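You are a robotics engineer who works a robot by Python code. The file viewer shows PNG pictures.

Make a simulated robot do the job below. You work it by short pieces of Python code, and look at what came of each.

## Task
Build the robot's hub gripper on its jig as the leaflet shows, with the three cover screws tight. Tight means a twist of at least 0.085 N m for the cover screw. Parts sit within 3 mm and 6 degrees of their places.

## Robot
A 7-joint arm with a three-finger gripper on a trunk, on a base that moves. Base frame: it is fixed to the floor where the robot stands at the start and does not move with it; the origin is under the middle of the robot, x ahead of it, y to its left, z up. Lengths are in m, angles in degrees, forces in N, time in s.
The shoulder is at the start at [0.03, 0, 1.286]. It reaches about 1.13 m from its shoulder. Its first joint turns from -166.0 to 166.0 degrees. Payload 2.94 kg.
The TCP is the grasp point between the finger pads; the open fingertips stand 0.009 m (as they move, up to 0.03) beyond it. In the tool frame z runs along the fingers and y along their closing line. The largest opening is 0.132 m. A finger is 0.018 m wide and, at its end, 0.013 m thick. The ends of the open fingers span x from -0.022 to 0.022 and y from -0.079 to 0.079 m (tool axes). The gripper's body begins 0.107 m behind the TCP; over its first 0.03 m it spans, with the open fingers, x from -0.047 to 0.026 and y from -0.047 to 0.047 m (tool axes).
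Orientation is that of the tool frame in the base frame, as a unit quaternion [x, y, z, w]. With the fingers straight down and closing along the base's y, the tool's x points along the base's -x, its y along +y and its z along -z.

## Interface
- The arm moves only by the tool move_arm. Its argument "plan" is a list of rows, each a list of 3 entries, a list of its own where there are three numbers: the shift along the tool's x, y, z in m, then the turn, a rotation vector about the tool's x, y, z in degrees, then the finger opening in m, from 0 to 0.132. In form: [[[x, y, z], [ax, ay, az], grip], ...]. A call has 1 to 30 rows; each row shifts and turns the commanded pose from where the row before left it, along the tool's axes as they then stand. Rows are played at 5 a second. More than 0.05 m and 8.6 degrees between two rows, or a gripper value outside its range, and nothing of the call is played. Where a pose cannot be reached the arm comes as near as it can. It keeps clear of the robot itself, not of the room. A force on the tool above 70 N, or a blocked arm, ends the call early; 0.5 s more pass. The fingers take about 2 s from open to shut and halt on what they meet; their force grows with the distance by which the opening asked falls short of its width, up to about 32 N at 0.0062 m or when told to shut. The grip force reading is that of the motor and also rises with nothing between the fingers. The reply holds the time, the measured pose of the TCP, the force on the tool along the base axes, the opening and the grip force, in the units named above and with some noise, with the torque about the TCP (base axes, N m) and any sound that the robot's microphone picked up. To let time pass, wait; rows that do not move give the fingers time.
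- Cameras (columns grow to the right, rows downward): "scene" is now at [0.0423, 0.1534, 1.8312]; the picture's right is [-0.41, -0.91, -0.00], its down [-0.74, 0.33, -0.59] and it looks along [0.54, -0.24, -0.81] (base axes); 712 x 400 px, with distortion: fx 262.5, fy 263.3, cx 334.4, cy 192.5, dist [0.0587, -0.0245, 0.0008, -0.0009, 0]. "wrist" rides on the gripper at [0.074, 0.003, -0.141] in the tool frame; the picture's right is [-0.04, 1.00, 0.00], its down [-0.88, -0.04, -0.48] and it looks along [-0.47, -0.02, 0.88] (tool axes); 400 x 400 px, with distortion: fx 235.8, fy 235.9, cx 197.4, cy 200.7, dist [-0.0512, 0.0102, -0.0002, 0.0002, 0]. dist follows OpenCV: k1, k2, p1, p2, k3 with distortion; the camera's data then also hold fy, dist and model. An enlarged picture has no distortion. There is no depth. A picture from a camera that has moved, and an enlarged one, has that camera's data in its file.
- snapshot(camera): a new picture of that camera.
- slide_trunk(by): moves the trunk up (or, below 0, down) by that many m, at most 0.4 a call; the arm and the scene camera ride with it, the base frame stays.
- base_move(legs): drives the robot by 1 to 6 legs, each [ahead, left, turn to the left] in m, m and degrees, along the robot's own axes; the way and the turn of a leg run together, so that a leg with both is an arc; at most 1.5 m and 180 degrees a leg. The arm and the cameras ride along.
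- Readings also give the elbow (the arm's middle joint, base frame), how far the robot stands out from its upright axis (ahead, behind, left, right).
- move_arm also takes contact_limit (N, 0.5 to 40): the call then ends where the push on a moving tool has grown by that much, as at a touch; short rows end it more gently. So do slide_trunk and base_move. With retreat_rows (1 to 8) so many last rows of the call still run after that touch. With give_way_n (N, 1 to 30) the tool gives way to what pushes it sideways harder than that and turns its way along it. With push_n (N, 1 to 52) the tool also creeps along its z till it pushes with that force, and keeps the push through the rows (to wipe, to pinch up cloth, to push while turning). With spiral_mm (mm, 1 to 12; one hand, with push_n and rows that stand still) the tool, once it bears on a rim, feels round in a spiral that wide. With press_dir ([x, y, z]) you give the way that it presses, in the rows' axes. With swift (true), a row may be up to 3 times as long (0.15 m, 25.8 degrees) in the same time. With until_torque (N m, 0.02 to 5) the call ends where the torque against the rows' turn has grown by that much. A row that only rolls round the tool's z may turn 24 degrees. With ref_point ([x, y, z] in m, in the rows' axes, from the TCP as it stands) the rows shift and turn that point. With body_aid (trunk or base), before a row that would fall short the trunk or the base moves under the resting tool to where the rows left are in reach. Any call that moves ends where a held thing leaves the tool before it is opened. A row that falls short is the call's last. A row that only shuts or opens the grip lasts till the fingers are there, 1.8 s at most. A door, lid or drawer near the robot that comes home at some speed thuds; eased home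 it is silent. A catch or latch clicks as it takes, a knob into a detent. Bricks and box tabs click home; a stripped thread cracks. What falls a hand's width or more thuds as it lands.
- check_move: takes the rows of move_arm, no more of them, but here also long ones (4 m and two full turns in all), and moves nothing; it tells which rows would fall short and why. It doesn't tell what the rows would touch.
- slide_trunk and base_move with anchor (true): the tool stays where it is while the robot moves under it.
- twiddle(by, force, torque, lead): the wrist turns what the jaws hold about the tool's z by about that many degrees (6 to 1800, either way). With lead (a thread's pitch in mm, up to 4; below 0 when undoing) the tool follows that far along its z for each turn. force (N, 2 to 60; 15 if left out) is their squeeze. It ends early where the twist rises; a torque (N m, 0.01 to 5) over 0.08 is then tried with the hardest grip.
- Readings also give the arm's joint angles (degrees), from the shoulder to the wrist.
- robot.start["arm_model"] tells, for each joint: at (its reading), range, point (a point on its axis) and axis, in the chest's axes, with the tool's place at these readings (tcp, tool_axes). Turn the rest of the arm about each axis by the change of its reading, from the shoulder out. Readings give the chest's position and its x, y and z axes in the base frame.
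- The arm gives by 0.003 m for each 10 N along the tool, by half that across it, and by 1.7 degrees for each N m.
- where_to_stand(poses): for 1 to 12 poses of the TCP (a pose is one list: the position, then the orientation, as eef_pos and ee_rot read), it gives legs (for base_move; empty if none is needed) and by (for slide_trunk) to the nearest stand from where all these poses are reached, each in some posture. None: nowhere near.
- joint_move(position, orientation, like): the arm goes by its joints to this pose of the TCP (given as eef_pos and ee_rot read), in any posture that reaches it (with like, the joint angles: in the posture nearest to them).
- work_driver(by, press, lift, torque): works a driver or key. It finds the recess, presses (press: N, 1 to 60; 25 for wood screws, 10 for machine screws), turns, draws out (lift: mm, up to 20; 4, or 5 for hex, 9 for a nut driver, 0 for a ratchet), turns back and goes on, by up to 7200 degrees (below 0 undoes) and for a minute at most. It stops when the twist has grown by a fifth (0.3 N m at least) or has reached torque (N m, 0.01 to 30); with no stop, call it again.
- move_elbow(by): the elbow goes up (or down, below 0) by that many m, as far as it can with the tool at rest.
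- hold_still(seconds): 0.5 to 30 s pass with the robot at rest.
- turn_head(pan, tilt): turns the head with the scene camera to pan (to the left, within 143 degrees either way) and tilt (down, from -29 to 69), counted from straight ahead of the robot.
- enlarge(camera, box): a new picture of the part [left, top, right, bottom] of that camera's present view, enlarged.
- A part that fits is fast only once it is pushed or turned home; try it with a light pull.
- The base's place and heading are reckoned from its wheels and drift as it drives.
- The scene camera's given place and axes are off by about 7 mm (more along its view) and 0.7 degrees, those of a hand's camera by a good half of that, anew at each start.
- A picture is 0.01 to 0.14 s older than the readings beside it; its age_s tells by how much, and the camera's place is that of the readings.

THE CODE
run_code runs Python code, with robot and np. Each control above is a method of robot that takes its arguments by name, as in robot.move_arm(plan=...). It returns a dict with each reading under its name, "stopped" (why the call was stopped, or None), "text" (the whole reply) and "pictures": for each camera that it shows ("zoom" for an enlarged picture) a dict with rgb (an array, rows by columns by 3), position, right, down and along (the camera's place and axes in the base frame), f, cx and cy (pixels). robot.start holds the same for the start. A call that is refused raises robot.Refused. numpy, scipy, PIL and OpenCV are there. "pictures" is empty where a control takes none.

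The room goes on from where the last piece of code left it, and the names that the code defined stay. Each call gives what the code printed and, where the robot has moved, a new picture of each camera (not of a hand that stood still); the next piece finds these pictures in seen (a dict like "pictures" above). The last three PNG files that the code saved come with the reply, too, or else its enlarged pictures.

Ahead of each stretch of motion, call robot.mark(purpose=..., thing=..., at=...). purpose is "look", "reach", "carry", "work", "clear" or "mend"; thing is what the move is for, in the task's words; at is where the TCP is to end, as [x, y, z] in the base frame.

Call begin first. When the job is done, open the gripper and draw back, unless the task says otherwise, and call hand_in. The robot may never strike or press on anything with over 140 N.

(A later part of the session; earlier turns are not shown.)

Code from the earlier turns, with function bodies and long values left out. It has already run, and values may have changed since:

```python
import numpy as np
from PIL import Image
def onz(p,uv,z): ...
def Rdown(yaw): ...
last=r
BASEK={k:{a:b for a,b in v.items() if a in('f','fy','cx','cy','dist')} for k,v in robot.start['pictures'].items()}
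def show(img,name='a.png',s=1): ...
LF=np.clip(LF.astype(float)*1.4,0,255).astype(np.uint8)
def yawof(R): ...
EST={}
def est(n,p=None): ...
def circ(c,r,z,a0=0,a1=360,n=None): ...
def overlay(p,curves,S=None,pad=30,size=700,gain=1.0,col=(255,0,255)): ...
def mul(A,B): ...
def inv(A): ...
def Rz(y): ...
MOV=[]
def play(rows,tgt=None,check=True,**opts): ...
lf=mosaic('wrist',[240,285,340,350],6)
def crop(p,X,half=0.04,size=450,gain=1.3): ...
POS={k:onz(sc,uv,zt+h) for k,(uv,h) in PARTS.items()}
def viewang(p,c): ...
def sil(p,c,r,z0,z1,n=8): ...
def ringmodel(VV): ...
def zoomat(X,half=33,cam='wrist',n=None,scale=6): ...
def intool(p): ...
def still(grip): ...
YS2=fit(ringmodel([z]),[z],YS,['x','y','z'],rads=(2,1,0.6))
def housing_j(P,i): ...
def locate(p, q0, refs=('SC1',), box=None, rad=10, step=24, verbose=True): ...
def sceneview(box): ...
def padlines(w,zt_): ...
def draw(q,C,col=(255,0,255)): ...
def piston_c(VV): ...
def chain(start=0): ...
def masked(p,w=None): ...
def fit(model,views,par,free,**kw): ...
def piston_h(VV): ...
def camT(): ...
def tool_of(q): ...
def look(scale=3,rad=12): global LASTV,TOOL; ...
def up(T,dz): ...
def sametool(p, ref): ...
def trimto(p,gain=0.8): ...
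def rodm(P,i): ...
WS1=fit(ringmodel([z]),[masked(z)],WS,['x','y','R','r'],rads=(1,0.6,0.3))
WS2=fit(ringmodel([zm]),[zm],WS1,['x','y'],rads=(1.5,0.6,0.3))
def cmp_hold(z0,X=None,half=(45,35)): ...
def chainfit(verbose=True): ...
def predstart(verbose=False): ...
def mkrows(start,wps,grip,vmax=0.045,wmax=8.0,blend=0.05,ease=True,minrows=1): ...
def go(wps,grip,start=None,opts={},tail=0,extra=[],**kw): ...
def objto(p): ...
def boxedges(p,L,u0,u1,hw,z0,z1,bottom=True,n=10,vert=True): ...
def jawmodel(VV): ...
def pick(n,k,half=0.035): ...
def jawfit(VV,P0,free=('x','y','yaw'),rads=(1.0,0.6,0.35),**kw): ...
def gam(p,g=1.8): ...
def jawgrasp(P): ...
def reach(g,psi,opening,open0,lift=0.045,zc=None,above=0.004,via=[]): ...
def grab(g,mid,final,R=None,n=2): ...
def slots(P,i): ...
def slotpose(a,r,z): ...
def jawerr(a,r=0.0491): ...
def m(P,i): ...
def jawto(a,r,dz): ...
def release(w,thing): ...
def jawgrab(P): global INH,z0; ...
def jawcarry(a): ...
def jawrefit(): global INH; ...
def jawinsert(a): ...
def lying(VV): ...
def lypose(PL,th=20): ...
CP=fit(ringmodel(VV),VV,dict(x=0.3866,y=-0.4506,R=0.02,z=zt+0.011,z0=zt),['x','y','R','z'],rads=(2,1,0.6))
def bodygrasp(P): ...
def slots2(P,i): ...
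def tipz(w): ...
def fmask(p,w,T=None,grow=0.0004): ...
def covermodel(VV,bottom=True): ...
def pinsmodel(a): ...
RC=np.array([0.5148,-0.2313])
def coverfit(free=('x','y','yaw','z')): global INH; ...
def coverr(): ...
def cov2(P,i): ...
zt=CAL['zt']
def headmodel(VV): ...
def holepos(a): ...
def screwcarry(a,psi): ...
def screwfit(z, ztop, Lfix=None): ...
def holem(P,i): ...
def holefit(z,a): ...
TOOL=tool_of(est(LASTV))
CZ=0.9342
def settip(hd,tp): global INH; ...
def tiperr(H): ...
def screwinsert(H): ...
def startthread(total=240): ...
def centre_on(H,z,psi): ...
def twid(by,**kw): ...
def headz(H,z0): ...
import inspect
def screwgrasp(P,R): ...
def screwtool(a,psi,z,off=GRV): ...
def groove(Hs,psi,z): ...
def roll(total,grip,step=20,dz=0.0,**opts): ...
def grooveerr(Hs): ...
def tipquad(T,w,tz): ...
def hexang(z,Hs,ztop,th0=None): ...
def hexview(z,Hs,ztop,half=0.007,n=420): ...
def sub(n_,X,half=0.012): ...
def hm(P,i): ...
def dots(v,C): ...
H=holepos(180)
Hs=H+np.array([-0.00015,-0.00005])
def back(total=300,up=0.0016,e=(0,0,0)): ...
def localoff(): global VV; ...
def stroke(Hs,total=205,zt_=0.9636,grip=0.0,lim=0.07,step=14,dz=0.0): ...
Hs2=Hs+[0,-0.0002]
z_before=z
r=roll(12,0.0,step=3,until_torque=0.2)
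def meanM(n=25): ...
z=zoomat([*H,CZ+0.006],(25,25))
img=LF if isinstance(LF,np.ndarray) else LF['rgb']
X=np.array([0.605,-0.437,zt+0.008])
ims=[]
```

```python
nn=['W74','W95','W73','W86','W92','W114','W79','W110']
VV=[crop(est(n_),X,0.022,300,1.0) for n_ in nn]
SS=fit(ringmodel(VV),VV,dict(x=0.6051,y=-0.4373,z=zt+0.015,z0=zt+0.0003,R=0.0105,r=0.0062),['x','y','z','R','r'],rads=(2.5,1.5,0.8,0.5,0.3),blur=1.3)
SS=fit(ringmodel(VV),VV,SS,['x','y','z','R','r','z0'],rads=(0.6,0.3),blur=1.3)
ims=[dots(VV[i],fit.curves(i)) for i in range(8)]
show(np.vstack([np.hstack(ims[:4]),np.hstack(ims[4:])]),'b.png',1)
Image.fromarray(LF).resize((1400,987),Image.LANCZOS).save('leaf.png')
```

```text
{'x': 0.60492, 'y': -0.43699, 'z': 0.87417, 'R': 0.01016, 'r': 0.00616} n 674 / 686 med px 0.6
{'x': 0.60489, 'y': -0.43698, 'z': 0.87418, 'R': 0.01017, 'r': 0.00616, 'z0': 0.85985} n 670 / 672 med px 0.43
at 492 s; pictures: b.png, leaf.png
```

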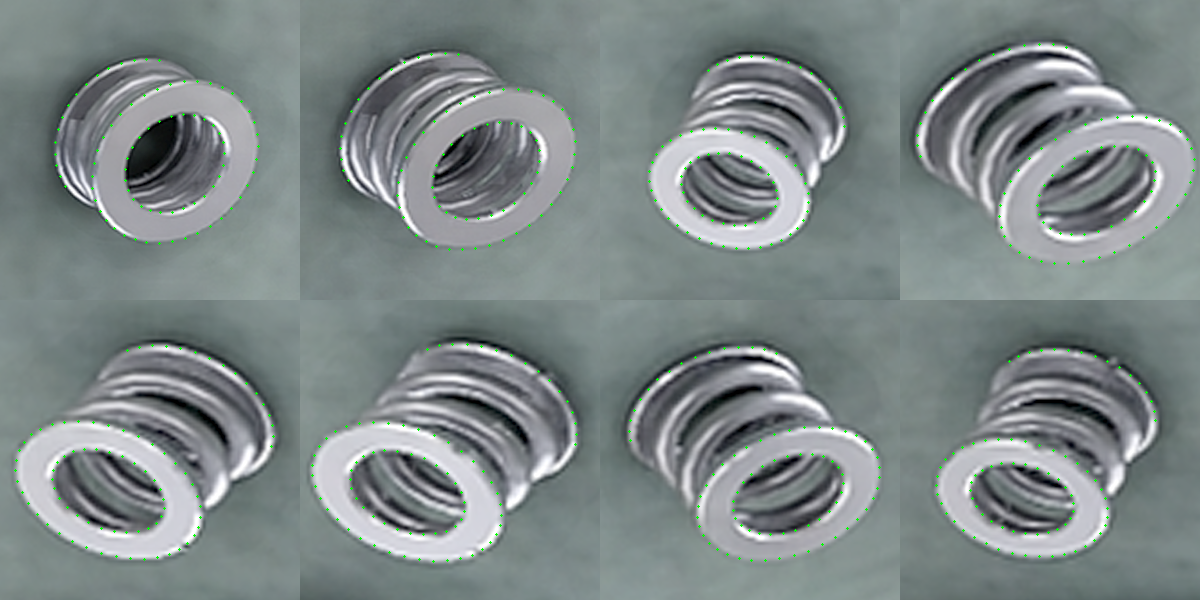

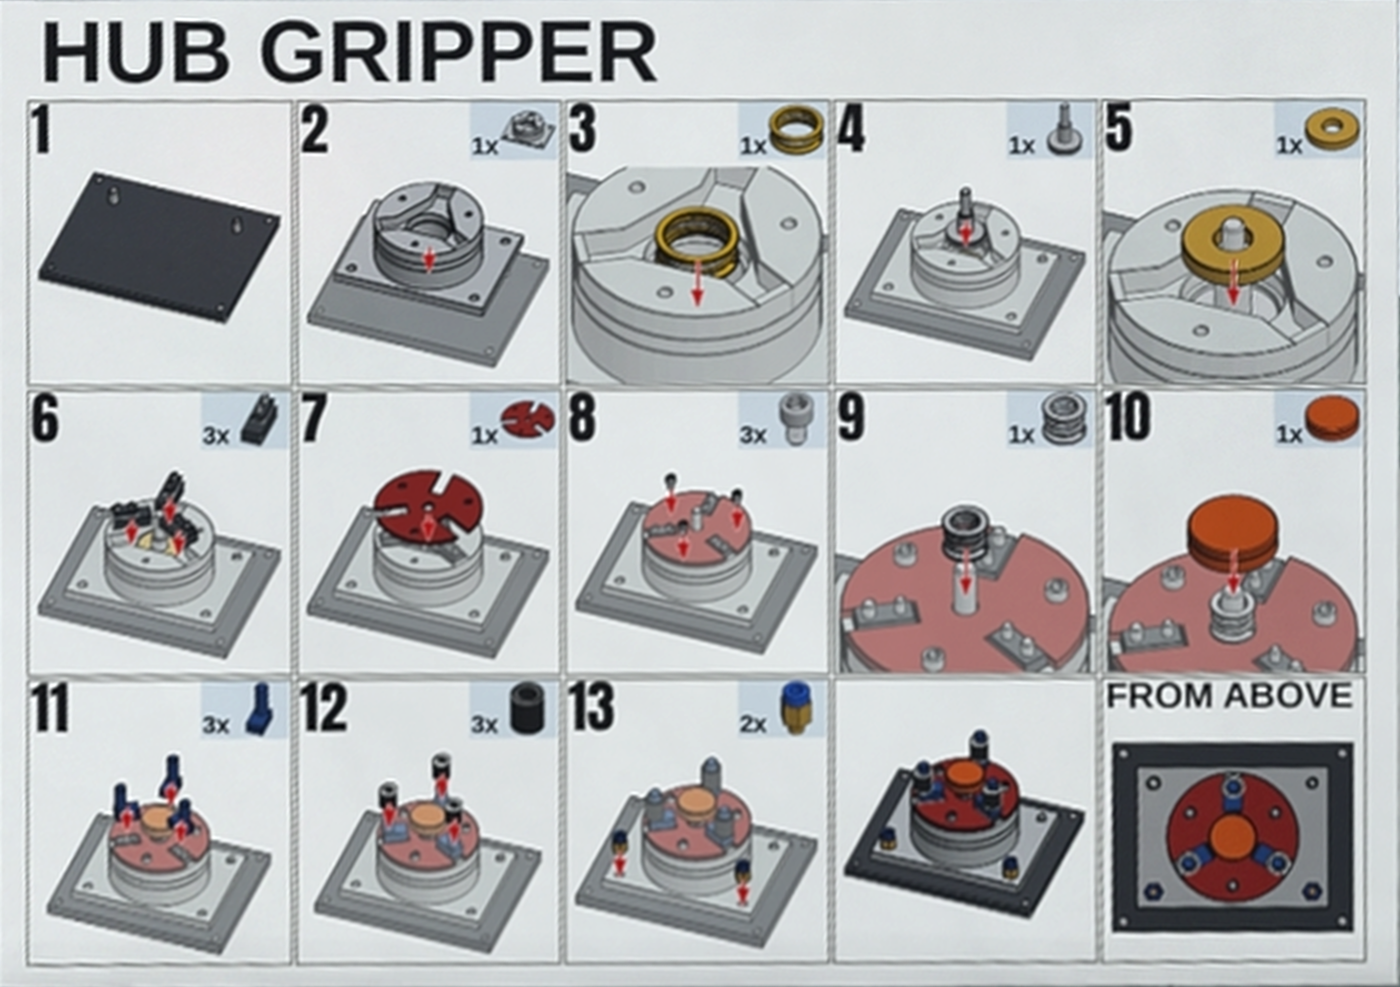

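```python
robot.mark(purpose='clear',thing='cover screw',at=(TOOL[0]+[0,0,0.04]).tolist())
MOV[-1]['rebase']=True
play([[[0,0,-0.0014],[0,0,0],0.014],still(0.014)])
PSI=17.25
def ringgrasp(P,R,z,oy): return np.array([P['x'],P['y'],z])-R.apply([-0.00025,oy,0])*[1,1,0]
g=ringgrasp(SS,Rdown(PSI),0.8928,0.0006)
robot.mark(purpose='reach',thing='silver spring',at=g.tolist())
reach(g,PSI,0.032,0.014,lift=0.055,above=0.005)
look()
z=zoomat([SS['x'],SS['y'],0.868],(35,35));zm=masked(z)
Ss=fit(ringmodel([zm]),[zm],dict(SS),['x','y'],rads=(2.0,1.2,0.6,0.3))
print((ringgrasp(Ss,TOOL[1],0.8928,0.0006)-TOOL[0])*1e3)
show(overlay(gam(z,1.3),fit.curves(0),S=2.0,pad=110),'a.png')
```

```text
t 493.1 tcp [ 0.4757 -0.224   0.9648] yaw,lean [ 5.58  0.13 -0.01] | read [0.4753, -0.2244, 0.9654] F [-0.2, -0.6, -1.0] M [-0.01, 0.01, 0.01] w 0.014 gf 0.0 stop: None
    ["joints allow a turn about the tool's z of: [150.0, -180.0]"]
pred-now mm [ 0.01 -0.01  1.4 ] [-0.  0. -0.]
t 495.9 tcp [ 0.6046 -0.4407  0.9002] yaw,lean [16.8  -0.06 -0.24] | read [0.6029, -0.4402, 0.9] F [-0.5, 0.1, -0.5] M [0.01, -0.01, 0.01] w 0.0323 gf 0.1 stop: None
    ["joints allow a turn about the tool's z of: [190.0, -140.0]"]
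W115 TOOL [ 0.6042 -0.4397  0.8991] [16.85 -0.1  -0.18] err mm [-0.66 -2.11  1.3 ] deg [-0.18  0.1  -0.4 ] dev [-0.3  0.1 -1. ]
{'x': 0.60487, 'y': -0.43696} n 77 / 80 med px 0.17
[ 0.6473  2.1274 -6.3017]
at 496 s; pictures: scene, wrist, a.png
```

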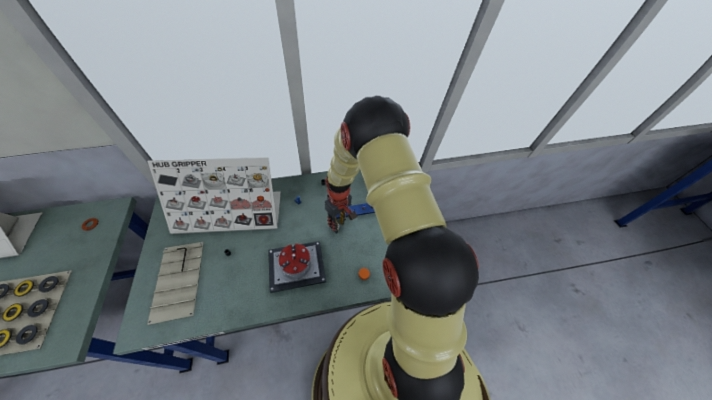

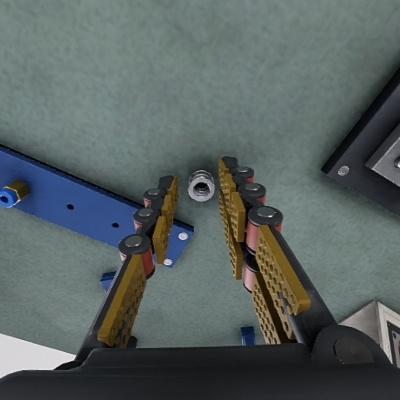

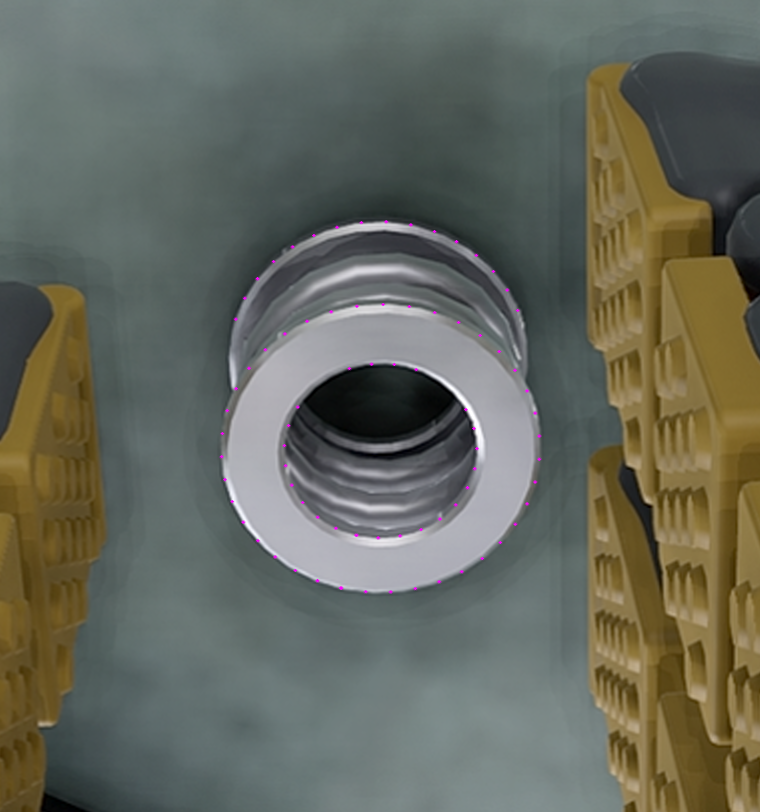

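```python
g=ringgrasp(Ss,Rdown(PSI),0.8926,0.0006)
grab(g,0.028,0.0,R=Rdown(PSI))
look();ZG=TOOL[0][2]
z=zoomat([SS['x'],SS['y'],0.868],(35,35));zm=masked(z)
S2_=fit(ringmodel([zm]),[zm],dict(Ss),['x','y'],rads=(1.5,1.0,0.6,0.3))
INH=mul(inv(TOOL),(np.array([S2_['x'],S2_['y'],zt]),Rz(0)));print(INH[0]*1e3)
show(overlay(gam(z,1.3),fit.curves(0),S=2.0,pad=110),'a.png');HOLD0=z
```

```text
pred-now mm [-0.08  0.87 -0.6 ] [ 0.09 -0.05  0.2 ]
t 497.4 tcp [ 0.6058 -0.4395  0.8919] yaw,lean [17.36  0.1   0.06] | read [0.6042, -0.439, 0.8913] F [-0.3, 0.5, -0.5] M [0.03, -0.03, 0.01] w 0.0191 gf 32.0 stop: None
    ["joints allow a turn about the tool's z of: [190.0, -140.0]"]
W116 TOOL [ 0.605  -0.439   0.8925] [17.41 -0.01  0.17] err mm [ 0.14 -1.38 -0.12] deg [0.17 0.01 0.16] dev [-0.6 -0.5  0.8]
{'x': 0.60506, 'y': -0.43838} n 68 / 68 med px 0.18
[-0.2555  0.4439 33.8931]
at 497 s; pictures: scene, wrist, a.png
```

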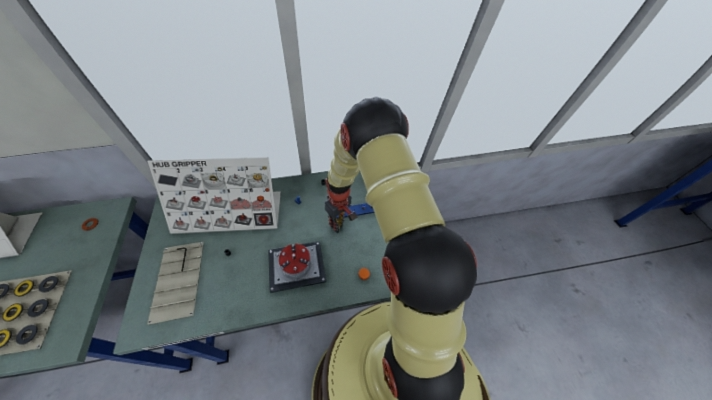

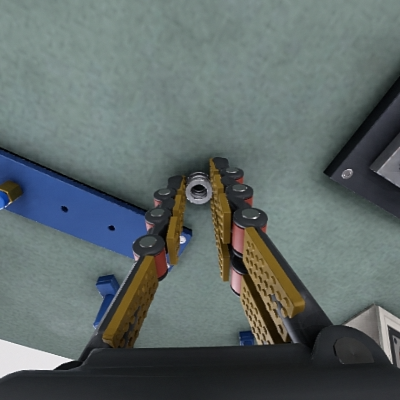

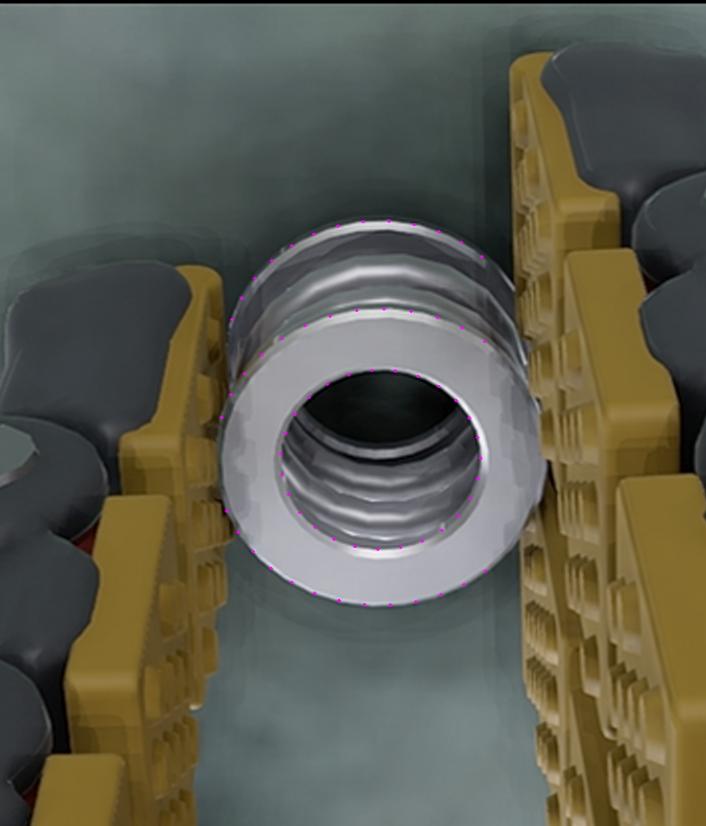

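```python
nn=['W76','W80','W84','W91','W99','W101','W107','W108','W100','W111']
VV=[crop(est(n_),np.array([*RC[:2],0.95]),0.016,300,1.0) for n_ in nn]
def rodm2(P,i):
    c=(P['x'],P['y']);a=viewang(VV[i],c)
    return [circ(c,0.0047,P['z']-0.0007,a+110,a+250,14)]+sil(VV[i],c,0.005,CZ+0.003,P['z']-0.003,10)
RD=fit(rodm2,VV,dict(x=RC[0],y=RC[1],z=0.957),['x','y','z'],rads=(1.0,0.5,0.3),blur=1.3)
ims=[dots(VV[i],fit.curves(i)) for i in range(8)]
show(np.vstack([np.hstack(ims[:4]),np.hstack(ims[4:])]),'b.png',1)
ROD=np.array([RD['x'],RD['y']])
def objat(p,psi): 
    R=Rdown(psi);return (np.array(p,float)-R.apply(INH[0]),R)
if np.linalg.norm(ROD-RC[:2])<0.0012:
    T=objat([*ROD,RD['z']+0.005],PSI)
    robot.mark(purpose='carry',thing='silver spring',at=objat([*ROD,CZ],PSI)[0].tolist())
    st=predstart(True)
    go([(st[0]+[-0.005,0.012,0.085],None),objat([*ROD,RD['z']+0.026],PSI),T],0.0,start=st,blend=[0.05,0.014],vmax=0.028)
    look()
    c=mul(TOOL,INH)[0];z=zoomat(c+[0,0,0.008],(35,35));zm=masked(z)
    S3_=fit(ringmodel([zm]),[zm],dict(Ss,x=c[0],y=c[1],z=Ss['z']-zt+c[2],z0=Ss['z0']-zt+c[2]),['x','y'],rads=(1.0,0.6,0.3))
    print('vs held',np.round((np.array([S3_['x'],S3_['y']])-c[:2])*1e3,2),'vs rod',np.round((c-[*ROD,RD['z']])*1e3,2))
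    show(overlay(gam(z,1.3),fit.curves(0),S=2.0,pad=110),'a.png')
```

```text
{'x': 0.51475, 'y': -0.23156, 'z': 0.95872} n 336 / 340 med px 1.27
pred-now mm [-0.    0.33 -0.05] [-0.12 -0.01 -0.1 ]
t 500.9 tcp [ 0.5165 -0.2313  0.9965] yaw,lean [17.44  0.1   0.02] | read [0.5148, -0.2305, 0.996] F [0.5, -0.4, -1.2] M [0.0, -0.02, -0.01] w 0.0191 gf 32.0 stop: None
    ["joints allow a turn about the tool's z of: [170.0, -170.0]"]
W117 TOOL [ 0.5154 -0.2304  0.9972] [17.37  0.17  0.02] err mm [ 0.73  1.67 -0.42] deg [ 0.02 -0.17  0.12] dev [-1.3  0.3  0.7]
{'x': 0.51552, 'y': -0.22982} n 63 / 64 med px 0.31
vs held [-0.05  0.06] vs rod [0.83 1.68 4.58]
at 501 s; pictures: scene, wrist, b.png, a.png
```

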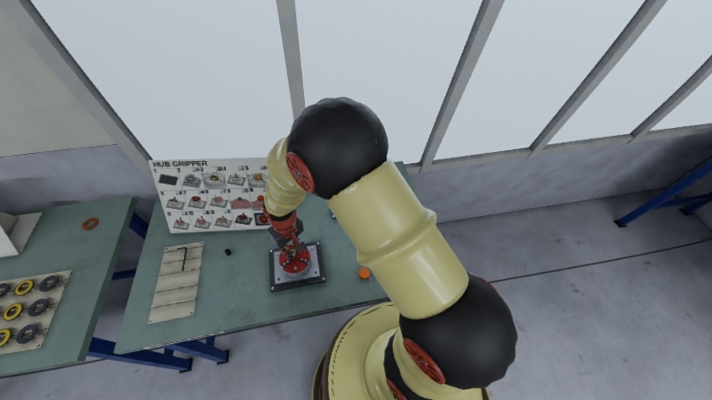

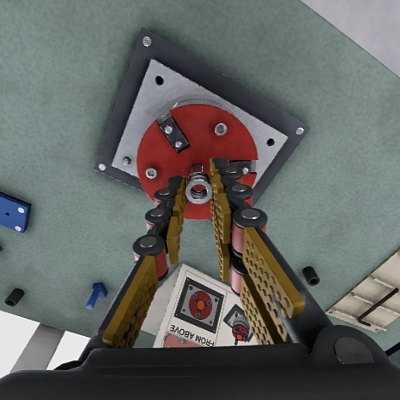

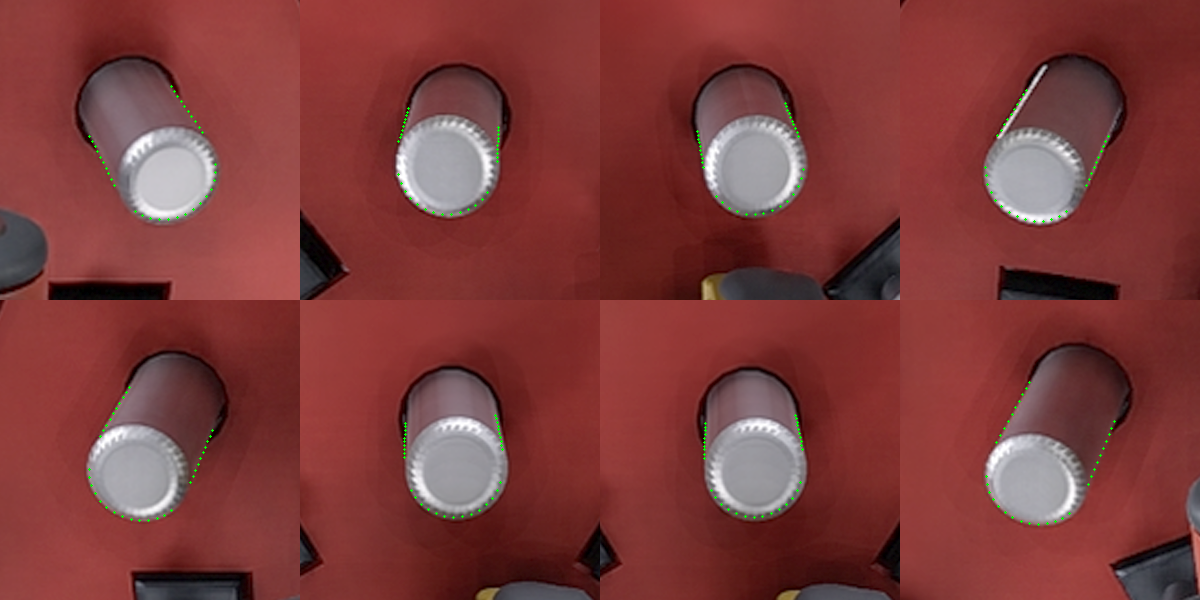

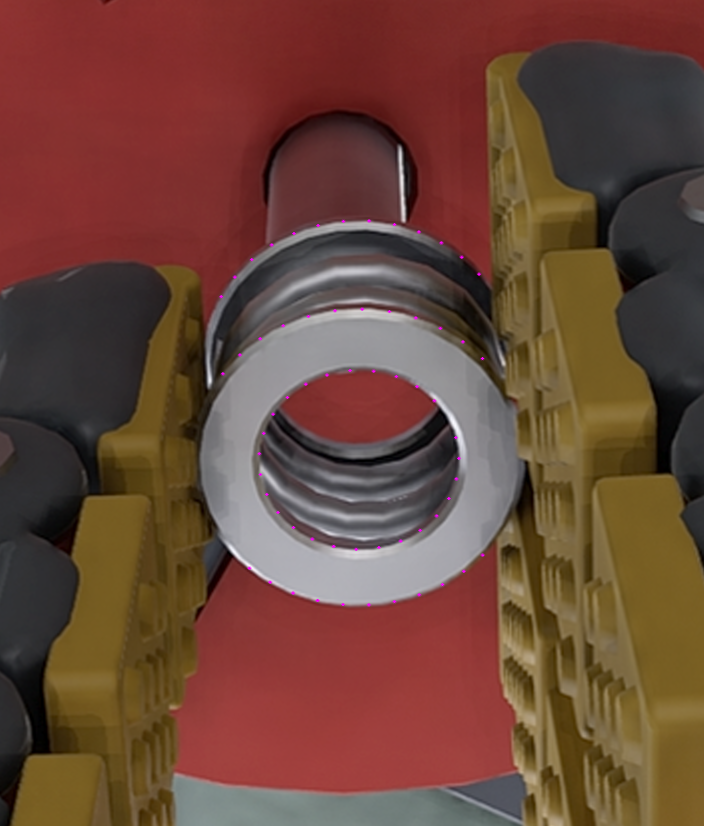

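```python
go([objto([*ROD,RD['z']+0.0015])],0.0,vmax=0.0016,ease=False);look()
e=mul(TOOL,INH)[0]-[*ROD,RD['z']];print(np.round(e*1e3,2))
if np.linalg.norm(e[:2])<0.0012:
    go([objto([*ROD,RD['z']+0.0003]),objto([*ROD,CZ-0.001])],0.0,vmax=0.003,blend=0.0005,opts=dict(contact_limit=4));look();MOV[-1]['loaded']=True
    print(np.round((mul(TOOL,INH)[0]-[*ROD,CZ])*1e3,2))
z=zoomat([*ROD,CZ+0.012],(45,45));show(gam(z,1.3)['rgb'],'a.png',1.6)
```

```text
pred-now mm [-0.52 -0.72  0.19] [-0.01  0.12 -0.09]
t 502.1 tcp [ 0.5158 -0.2318  0.9934] yaw,lean [17.43  0.18 -0.03] | read [0.5153, -0.2314, 0.9934] F [0.1, 0.3, 0.3] M [-0.01, 0.02, -0.01] w 0.0191 gf 31.8 stop: None
    ["joints allow a turn about the tool's z of: [170.0, -170.0]"]
W118 TOOL [ 0.5149 -0.2314  0.9938] [17.38  0.19  0.03] err mm [ 0.32  0.65 -0.31] deg [ 0.03 -0.15  0.1 ] dev [-1.  -0.4  0.5]
[0.34 0.65 1.19]
pred-now mm [-0.13 -0.2   0.08] [-0.02  0.12 -0.08]
t 505.1 tcp [ 0.5153 -0.2325  0.9684] yaw,lean [17.32  0.21  0.  ] | read [0.5151, -0.2312, 0.9695] F [-0.6, 0.5, 0.0] M [-0.02, -0.04, -0.01] w 0.0191 gf 32.1 stop: stopped in row 13: the force on the tool changed by as much as was asked; the commanded pose now lies on the row's line, as far along as the tool got
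    ["joints allow a turn about the tool's z of: [170.0, -170.0]", "stopped in row 13: the force on the tool changed by as much as was asked; the commanded pose now lies on the row's line, as far along as the tool got"]
W119 TOOL [ 0.5143 -0.2318  0.9686] [17.39  0.15  0.02] err mm [-0.21  0.31  1.47] deg [ 0.01 -0.08  0.09] dev [-0.8 -0.1  0.4]
[-0.24  0.3   0.47]
at 505 s; pictures: scene, wrist, a.png
```

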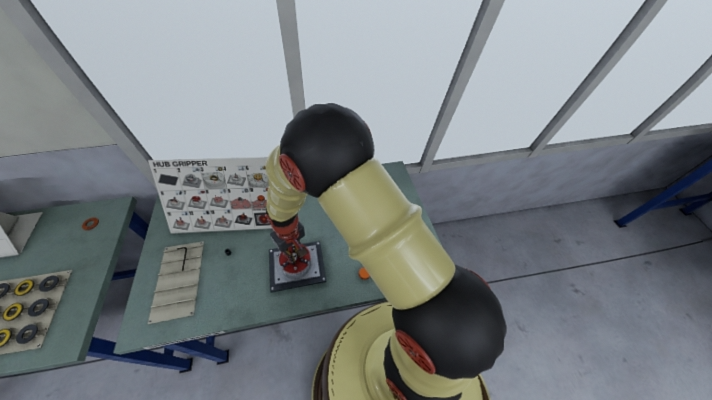

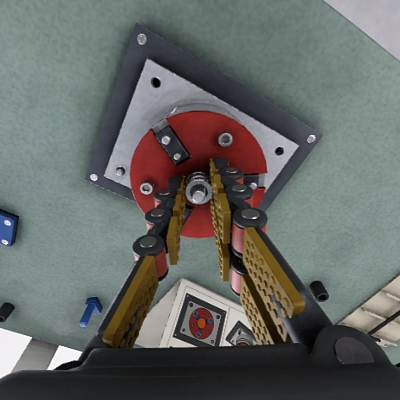

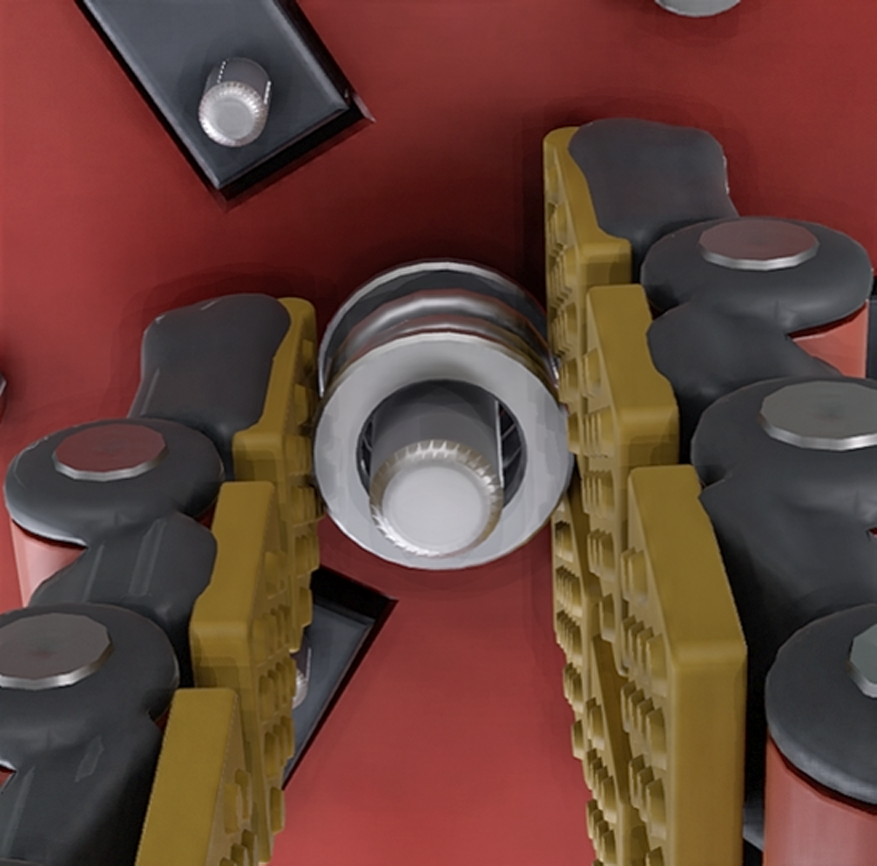

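```python
release(0.026,'silver spring')
g=ringgrasp(CP,Rdown(PSI),0.8917,0.0002)
robot.mark(purpose='reach',thing='orange cap',at=g.tolist())
reach(g,PSI,0.054,0.026,lift=0.055,above=0.006)
look()
z=zoomat([CP['x'],CP['y'],0.866],(50,50));zm=masked(z)
Cs=fit(ringmodel([zm]),[zm],dict(CP),['x','y'],rads=(2.0,1.2,0.6,0.3))
print((ringgrasp(Cs,TOOL[1],0.8917,0.0002)-TOOL[0])*1e3)
show(overlay(gam(z,1.3),fit.curves(0),S=1.5,pad=110),'a.png')
```

```text
t 506.0 tcp [ 0.5152 -0.233   0.9682] yaw,lean [17.32  0.16 -0.04] | read [0.5144, -0.2328, 0.9689] F [0.5, 0.0, 0.8] M [-0.03, 0.0, -0.01] w 0.0264 gf 0.1 stop: None
    ['mean force: [0.13, 0.07, 0.11]', "joints allow a turn about the tool's z of: [170.0, -170.0]"]
pred-now mm [ 0.01 -0.3  -0.02] [-0.01  0.08 -0.09]
t 509.1 tcp [ 0.3869 -0.4519  0.8956] yaw,lean [17.39  0.11 -0.04] | read [0.3876, -0.4524, 0.8958] F [0.4, 0.1, -0.2] M [0.02, 0.0, 0.02] w 0.0545 gf 0.0 stop: None
    ["joints allow a turn about the tool's z of: [360.0, -300.0]"]
W120 TOOL [ 0.3865 -0.4516  0.896 ] [17.36  0.22 -0.01] err mm [-0.27 -0.38 -1.69] deg [-0.01 -0.22  0.11] dev [-0.6 -0.5  0.4]
{'x': 0.387, 'y': -0.45095} n 95 / 95 med px 0.28
[ 0.3329  0.4041 -4.3077]
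at 509 s; pictures: scene, wrist, a.png
```

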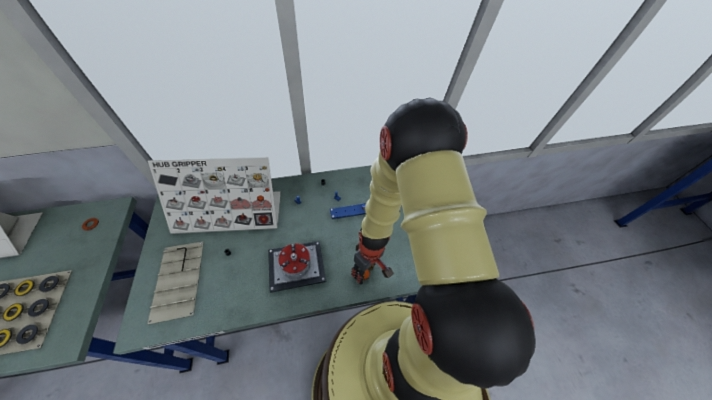

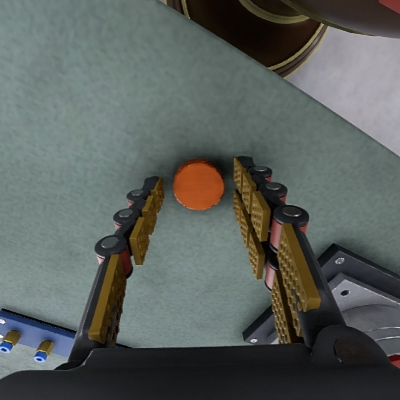

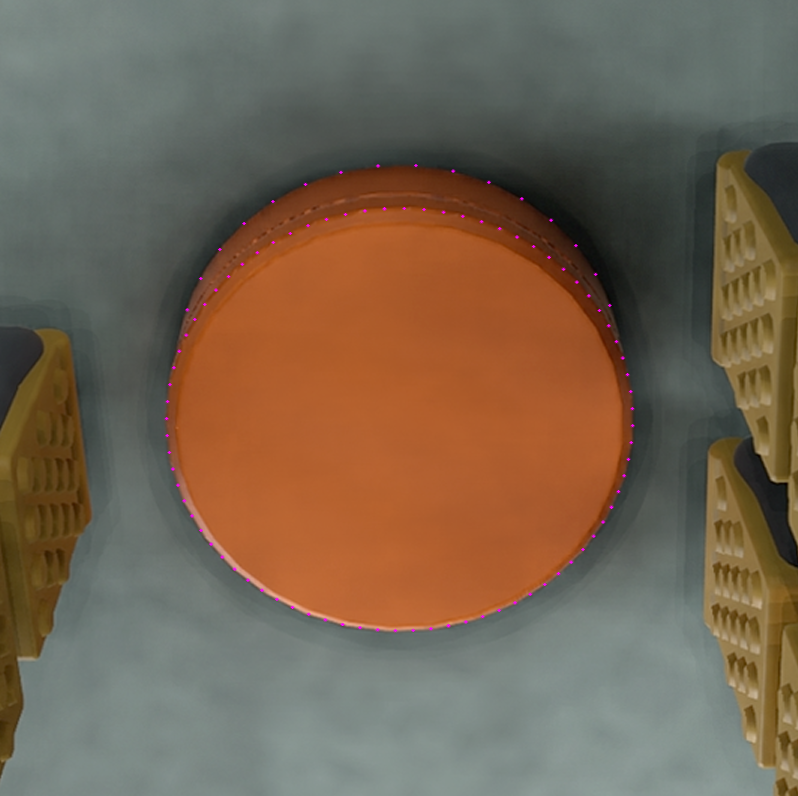

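```python
g=ringgrasp(Cs,Rdown(PSI),0.8917,0.0002)
grab(g,0.048,0.0,R=Rdown(PSI))
look();ZG=TOOL[0][2]
z=zoomat([CP['x'],CP['y'],0.866],(50,50));zm=masked(z)
C2_=fit(ringmodel([zm]),[zm],dict(Cs),['x','y'],rads=(1.5,1.0,0.6,0.3))
INH=mul(inv(TOOL),(np.array([C2_['x'],C2_['y'],zt]),Rz(0)));print(INH[0]*1e3)
show(overlay(gam(z,1.3),fit.curves(0),S=1.5,pad=110),'a.png');HOLD0=z
```

```text
pred-now mm [0.22 0.12 0.22] [ 0.01  0.18 -0.09]
t 510.7 tcp [ 0.3873 -0.4509  0.8924] yaw,lean [16.92 -0.11 -0.08] | read [0.3868, -0.4518, 0.8933] F [0.3, -1.0, 0.0] M [-0.01, 0.01, -0.01] w 0.0392 gf 31.5 stop: None
    ["joints allow a turn about the tool's z of: [360.0, -300.0]"]
W121 TOOL [ 0.3873 -0.4514  0.8927] [16.9  -0.05 -0.09] err mm [ 0.52 -0.21  0.97] deg [-0.09  0.05 -0.35] dev [-0.1 -1.2  0.3]
{'x': 0.38777, 'y': -0.45103} n 73 / 73 med px 0.36
[-0.5647  0.294  34.0784]
at 511 s; pictures: scene, wrist, a.png
```

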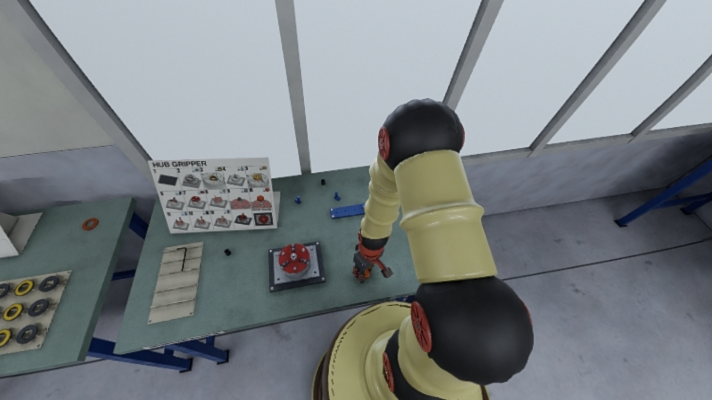

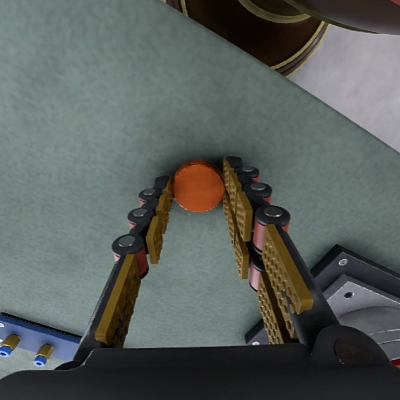

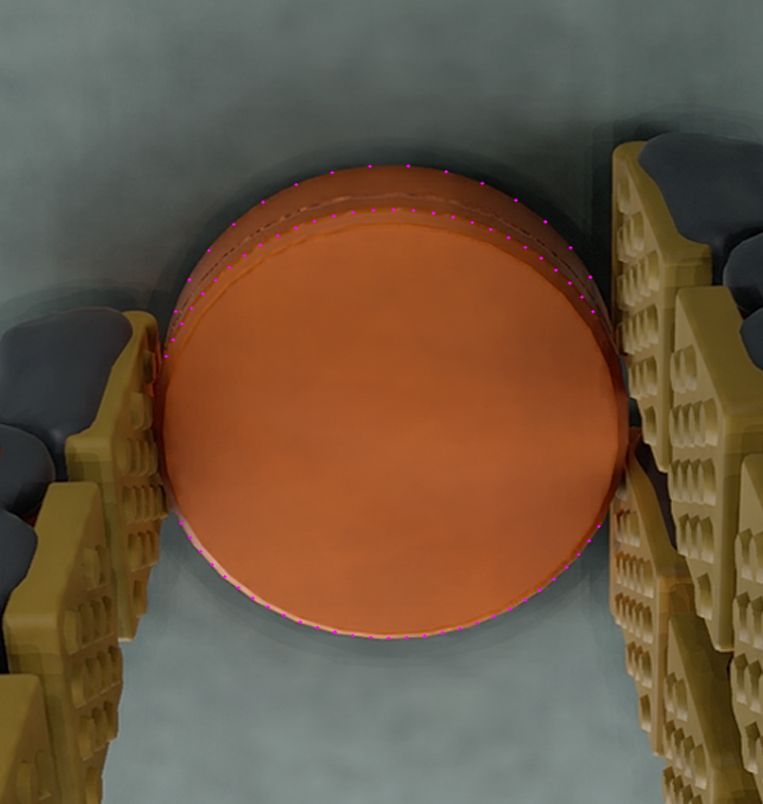

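```python
T=objat([*ROD,RD['z']+0.005],PSI)
robot.mark(purpose='carry',thing='orange cap',at=objat([*ROD,CZ+0.016],PSI)[0].tolist())
st=predstart(True)
go([(st[0]+[0.008,0.012,0.085],None),objat([*ROD,RD['z']+0.026],PSI),T],0.0,start=st,blend=[0.05,0.014],vmax=0.022)
look()
def capnow():
    c=mul(TOOL,INH)[0];z=zoomat(c+[0,0,0.008],(50,50));zm=masked(z)
    Q=fit(ringmodel([zm]),[zm],dict(Cs,x=c[0],y=c[1],z=Cs['z']-zt+c[2],z0=Cs['z0']-zt+c[2]),['x','y'],rads=(1.0,0.6,0.3))
    print('vs held',np.round((np.array([Q['x'],Q['y']])-c[:2])*1e3,2),'vs rod',np.round((c-[*ROD,RD['z']])*1e3,2))
    show(overlay(gam(z,1.3),fit.curves(0),S=1.5,pad=110),'a.png');return Q
Q=capnow()
```

```text
pred-now mm [-0.1   0.06 -0.06] [ 0.08 -0.04  0.3 ]
t 512.7 tcp [ 0.4141 -0.4045  0.9843] yaw,lean [16.77 -0.06 -0.45] | read [0.4149, -0.4041, 0.9838] F [0.1, 0.2, 0.6] M [-0.01, -0.02, -0.01] w 0.0003 gf 26.8 stop: stopped in row 8: the held thing left the tool; the commanded pose is now the measured one
    ["joints allow a turn about the tool's z of: [190.0, -150.0]", 'stopped in row 8: the held thing left the tool; the commanded pose is now the measured one']
W122 TOOL [ 0.4152 -0.404   0.9838] [16.87 -0.14 -0.4 ] err mm [ -99.14 -172.03  -13.97] deg [-0.4   0.14 -0.38] dev [ 1.3 -0.5 -0.2]
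{'x': 0.41552, 'y': -0.40383} n 0 / 23 med px nan
vs held [0. 0.] vs rod [ -99.23 -172.27   -8.97]
at 513 s; pictures: scene, wrist, a.png
```

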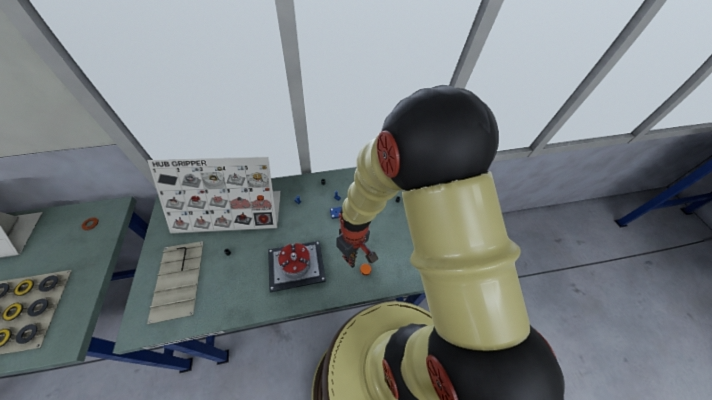

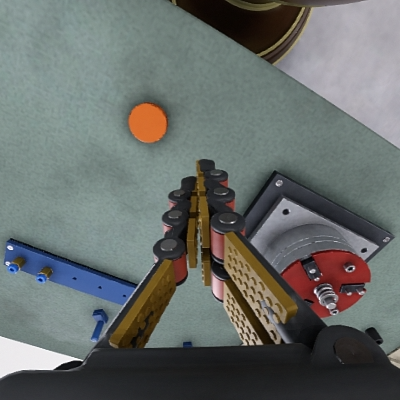

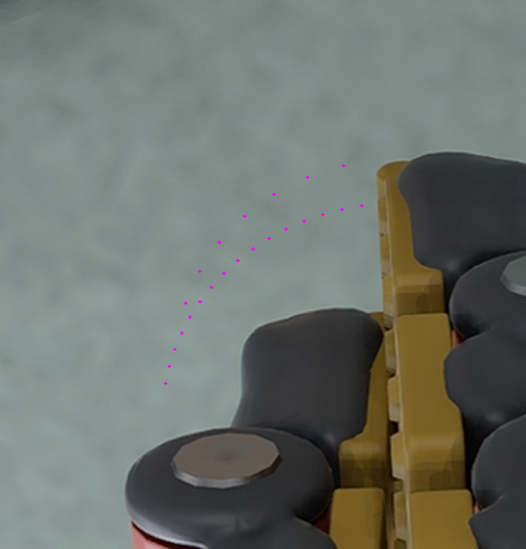

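```python
print(last['text'][-600:])
print(WS1,WS2)
for i,m in enumerate(MOV):
    if m.get('after') in EST and i<70:
        T=tool_of(est(m['after']));g=[r_[2] for r_ in m['rows']]
        print(i,m['after'],np.round(T[0],4),round(yawof(T[1])[0]),'rows',len(g),'grip',g[:1],g[-1:],(m['stopped'] or '')[:40])
q=est('W122');Xc=onz(q,[148*3,123*3],0.8696) if False else None
```

```text
2, 0.6]
moment: [-0.01, -0.02, -0.01]
width: 0.0003
gripper_force: 26.8
joint angles: [6.0, -4.0, 47.7, 119.4, -1.5, 16.8, -21.6]
elbow: [0.2526, -0.3846, 1.6345]
joints allow a turn about the tool's z of: [190.0, -150.0]
trunk travel left (down, up): [-0.345, 0.195]
robot x, y, heading: [0.0542, -0.3675, -0.3]
stands out: [0.412, 0.301, 0.273, 0.27]
chest position: [0.0586, -0.3657, 1.2806]
chest axes: [[1.0, -0.0033, -0.0028], [0.0033, 1.0, 0.0002], [0.0028, -0.0002, 1.0]]
head pan, tilt: [-24.1, 53.8]
stopped in row 8: the held thing left the tool; the commanded pose is now the measured one
{'x': np.float64(0.5282069880443642), 'y': np.float64(-0.663816455457942), 'R': np.float64(0.02270804556577082), 'r': np.float64(0.008162349678035823), 'z': np.float64(0.866472722707449), 'z0': np.float64(0.8585883061181038)} {'x': np.float64(0.5282227584595243), 'y': np.float64(-0.6641513447792352), 'R': np.float64(0.02270804556577082), 'r': np.float64(0.008162349678035823), 'z': np.float64(0.866472722707449), 'z0': np.float64(0.8585883061181038)}
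0 W6 [ 0.5152 -0.2299  0.934 ] -13 rows 8 grip [0.1] [0.1] 
1 W7 [ 0.5143 -0.2326  0.93  ] -13 rows 3 grip [0.1] [0.1] 
2 W8 [ 0.5136 -0.2313  0.929 ] -13 rows 3 grip [0.1] [0.1] 
3 W9 [ 0.5146 -0.2315  0.9129] -13 rows 10 grip [0.1] [0.1] 
6 W11 [ 0.7896 -0.7842  0.8948] -31 rows 5 grip [0.052] [0.052] 
7 W12 [ 0.7923 -0.7855  0.8937] -31 rows 2 grip [0.046] [0.033] 
8 W13 [ 0.5146 -0.2322  0.9692] 15 rows 17 grip [0.033] [0.033] 
9 W14 [ 0.5142 -0.231   0.9607] 15 rows 8 grip [0.033] [0.033] stopped in row 7: the force on the tool 
10 W15 [ 0.5134 -0.2319  0.961 ] 15 rows 1 grip [0.046] [0.046] 
11 W16 [ 0.8316 -0.6525  0.9297] -21 rows 15 grip [0.03] [0.03] 
12 W17 [ 0.8296 -0.6487  0.9269] -21 rows 3 grip [0.02] [0.003] 
13 W18 [ 0.5163 -0.2304  0.9976] 10 rows 15 grip [0.003] [0.003] 
14 W20 [ 0.5128 -0.2333  0.979 ] 10 rows 7 grip [0.003] [0.003] 
15 W21 [ 0.5141 -0.2324  0.9619] 10 rows 13 grip [0.003] [0.003] 
16 W22 [ 0.5141 -0.2327  0.9615] 10 rows 1 grip [0.022] [0.022] 
17 W23 [ 0.5271 -0.6653  0.8956] -30 rows 14 grip [0.022] [0.06] 
18 W24 [ 0.5278 -0.6643  0.8907] -30 rows 3 grip [0.054] [0.04] 
19 W25 [ 0.5121 -0.2278  0.9965] 5 rows 13 grip [0.04] [0.04] 
20 W26 [ 0.5159 -0.2318  0.9608] 5 rows 10 grip [0.04] [0.04] 
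21 W27 [ 0.5159 -0.2318  0.9606] 5 rows 5 grip [0.04] [0.04] 
22 W28 [ 0.5143 -0.2305  0.9619] 5 rows 3 grip [0.04] [0.04] 
23 W29 [ 0.515  -0.2309  0.9607] 5 rows 3 grip [0.04] [0.04] 
24 W30 [ 0.5148 -0.2305  0.9603] 5 rows 1 grip [0.053] [0.053] 
25 W31 [ 0.5608 -0.0516  0.9073] -66 rows 16 grip [0.053] [0.028] 
26 W32 [ 0.5615 -0.0509  0.9032] -66 rows 3 grip [0.023] [0.0065] 
27 W33 [ 0.551  -0.2391  0.978 ] -13 rows 14 grip [0.0065] [0.0065] 
28 W34 [ 0.5494 -0.2383  0.9604] -13 rows 13 grip [0.0065] [0.0065] 
30 W35 [ 0.7199 -0.6753  0.9085] 20 rows 17 grip [0.022] [0.028] 
31 W36 [ 0.722 -0.675  0.905] 20 rows 3 grip [0.023] [0.0065] 
32 W37 [ 0.4909 -0.2585  0.9793] 47 rows 18 grip [0.0065] [0.0065] 
33 W38 [ 0.4907 -0.257   0.9762] 47 rows 3 grip [0.0065] [0.0065] 
34 W39 [ 0.4897 -0.2576  0.9621] 47 rows 10 grip [0.0065] [0.0065] 
36 W40 [ 0.6954 -0.3244  0.9061] 30 rows 12 grip [0.022] [0.028] 
37 W41 [ 0.6954 -0.3238  0.9036] 30 rows 3 grip [0.023] [0.0065] 
38 W42 [ 0.625  -0.2777  1.0245] 58 rows 18 grip [0.0065] [0.0065] stopped in row 9: the held thing left th
39 W43 [ 0.6342 -0.278   0.9006] 4 rows 13 grip [0.054] [0.054] 
40 W44 [ 0.6319 -0.2767  0.8971] 4 rows 4 grip [0.049] [0.0] 
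41 W45 [ 0.4785 -0.4893  0.8991] -72 rows 22 grip [0.0] [0.0] 
42 W46 [ 0.4792 -0.4892  0.8983] -72 rows 2 grip [0.0] [0.052] 
43 W47 [ 0.4663 -0.4787  0.9092] 25 rows 19 grip [0.052] [0.028] 
44 W48 [ 0.4672 -0.4806  0.9038] 25 rows 4 grip [0.023] [0.0] 
45 W49 [ 0.4683 -0.4407  1.0097] 19 rows 23 grip [0.0] [0.0] stopped in row 7: the held thing left th
46 W50 [ 0.4641 -0.4467  0.8978] -75 rows 17 grip [0.033] [0.033] 
47 W51 [ 0.4652 -0.4462  0.8938] -75 rows 4 grip [0.028] [0.0] 
48 W52 [ 0.4645 -0.364   0.9536] 15 rows 19 grip [0.0] [0.0] 
49 W53 [ 0.5045 -0.2014  0.9682] 107 rows 20 grip [0.0] [0.0] 
50 W54 [ 0.5056 -0.2012  0.9648] 107 rows 3 grip [0.0] [0.0] 
51 W55 [ 0.5052 -0.2015  0.9596] 107 rows 5 grip [0.0] [0.0] 
52 W56 [ 0.5059 -0.2013  0.9603] 107 rows 1 grip [0.026] [0.026] 
53 W57 [0.577 0.185 0.892] 57 rows 16 grip [0.026] [0.124] 
54 W58 [0.5787 0.185  0.8885] 57 rows 4 grip [0.119] [0.095] 
55 W59 [ 0.5143 -0.2315  0.9787] 57 rows 23 grip [0.095] [0.095] 
56 W60 [ 0.5152 -0.2311  0.9563] 57 rows 15 grip [0.095] [0.095] 
57 W61 [ 0.5148 -0.2315  0.9483] 57 rows 10 grip [0.095] [0.095] stopped in row 10: the force on the tool
58 W62 [ 0.5147 -0.2317  0.948 ] 57 rows 1 grip [0.118] [0.118] 
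59 W63 [ 0.6682 -0.4626  0.9051] 20 rows 13 grip [0.118] [0.02] 
60 W64 [ 0.6682 -0.4614  0.8994] 20 rows 4 grip [0.015] [0.015] 
61 W65 [ 0.6684 -0.4625  0.8989] 20 rows 2 grip [0.015] [0.0] 
62 W66 [ 0.5277 -0.2703  0.9789] 110 rows 21 grip [0.0] [0.0] 
63 W67 [ 0.5283 -0.2709  0.9727] 110 rows 4 grip [0.0] [0.0] 
64 W68 [ 0.5284 -0.2702  0.9724] 110 rows 2 grip [0.0] [0.0] 
65 W69 [ 0.5281 -0.2699  0.9657] 110 rows 10 grip [0.0] [0.0] stopped in row 9: the force on the tool 
66 W70 [ 0.5254 -0.2691  0.965 ] -130 rows 15 grip [0.0] [0.0] 
67 W71 [ 0.5267 -0.2698  0.9651] -130 rows 3 grip [0.015] [0.015] 
68 W72 [ 0.5258 -0.2694  0.9651] -130 rows 0 grip [] [] 
69 W73 [ 0.5264 -0.2717  0.9652] -19 rows 0 grip [] [] 
at 513 s; pictures: none, as the robot has not moved
```

```python
q=est('W122');q1=dict(q);q1.update(BASEK['wrist'])
Xc=onz(q1,[148,123],0.8696);print(Xc)
z=zoomat(Xc,(33,33))
Cn=fit(ringmodel([z]),[z],dict(CP,x=Xc[0],y=Xc[1]),['x','y'],rads=(3.0,2.0,1.2,0.6,0.3))
a1=overlay(gam(z,1.1),fit.curves(0),S=2.0,pad=60)
show(a1,'a.png')
ims=[crop(est(n_),np.array([CP['x'],CP['y'],zt+0.006]),0.028,400,1.1)['rgb'] for n_ in ['W79','W86','W88']]
show(np.hstack(ims),'b.png')
```

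```text
[ 0.3964 -0.4631  0.8696]
{'x': 0.39709, 'y': -0.46357} n 95 / 95 med px 0.17
at 513 s; pictures: a.png, b.png
```

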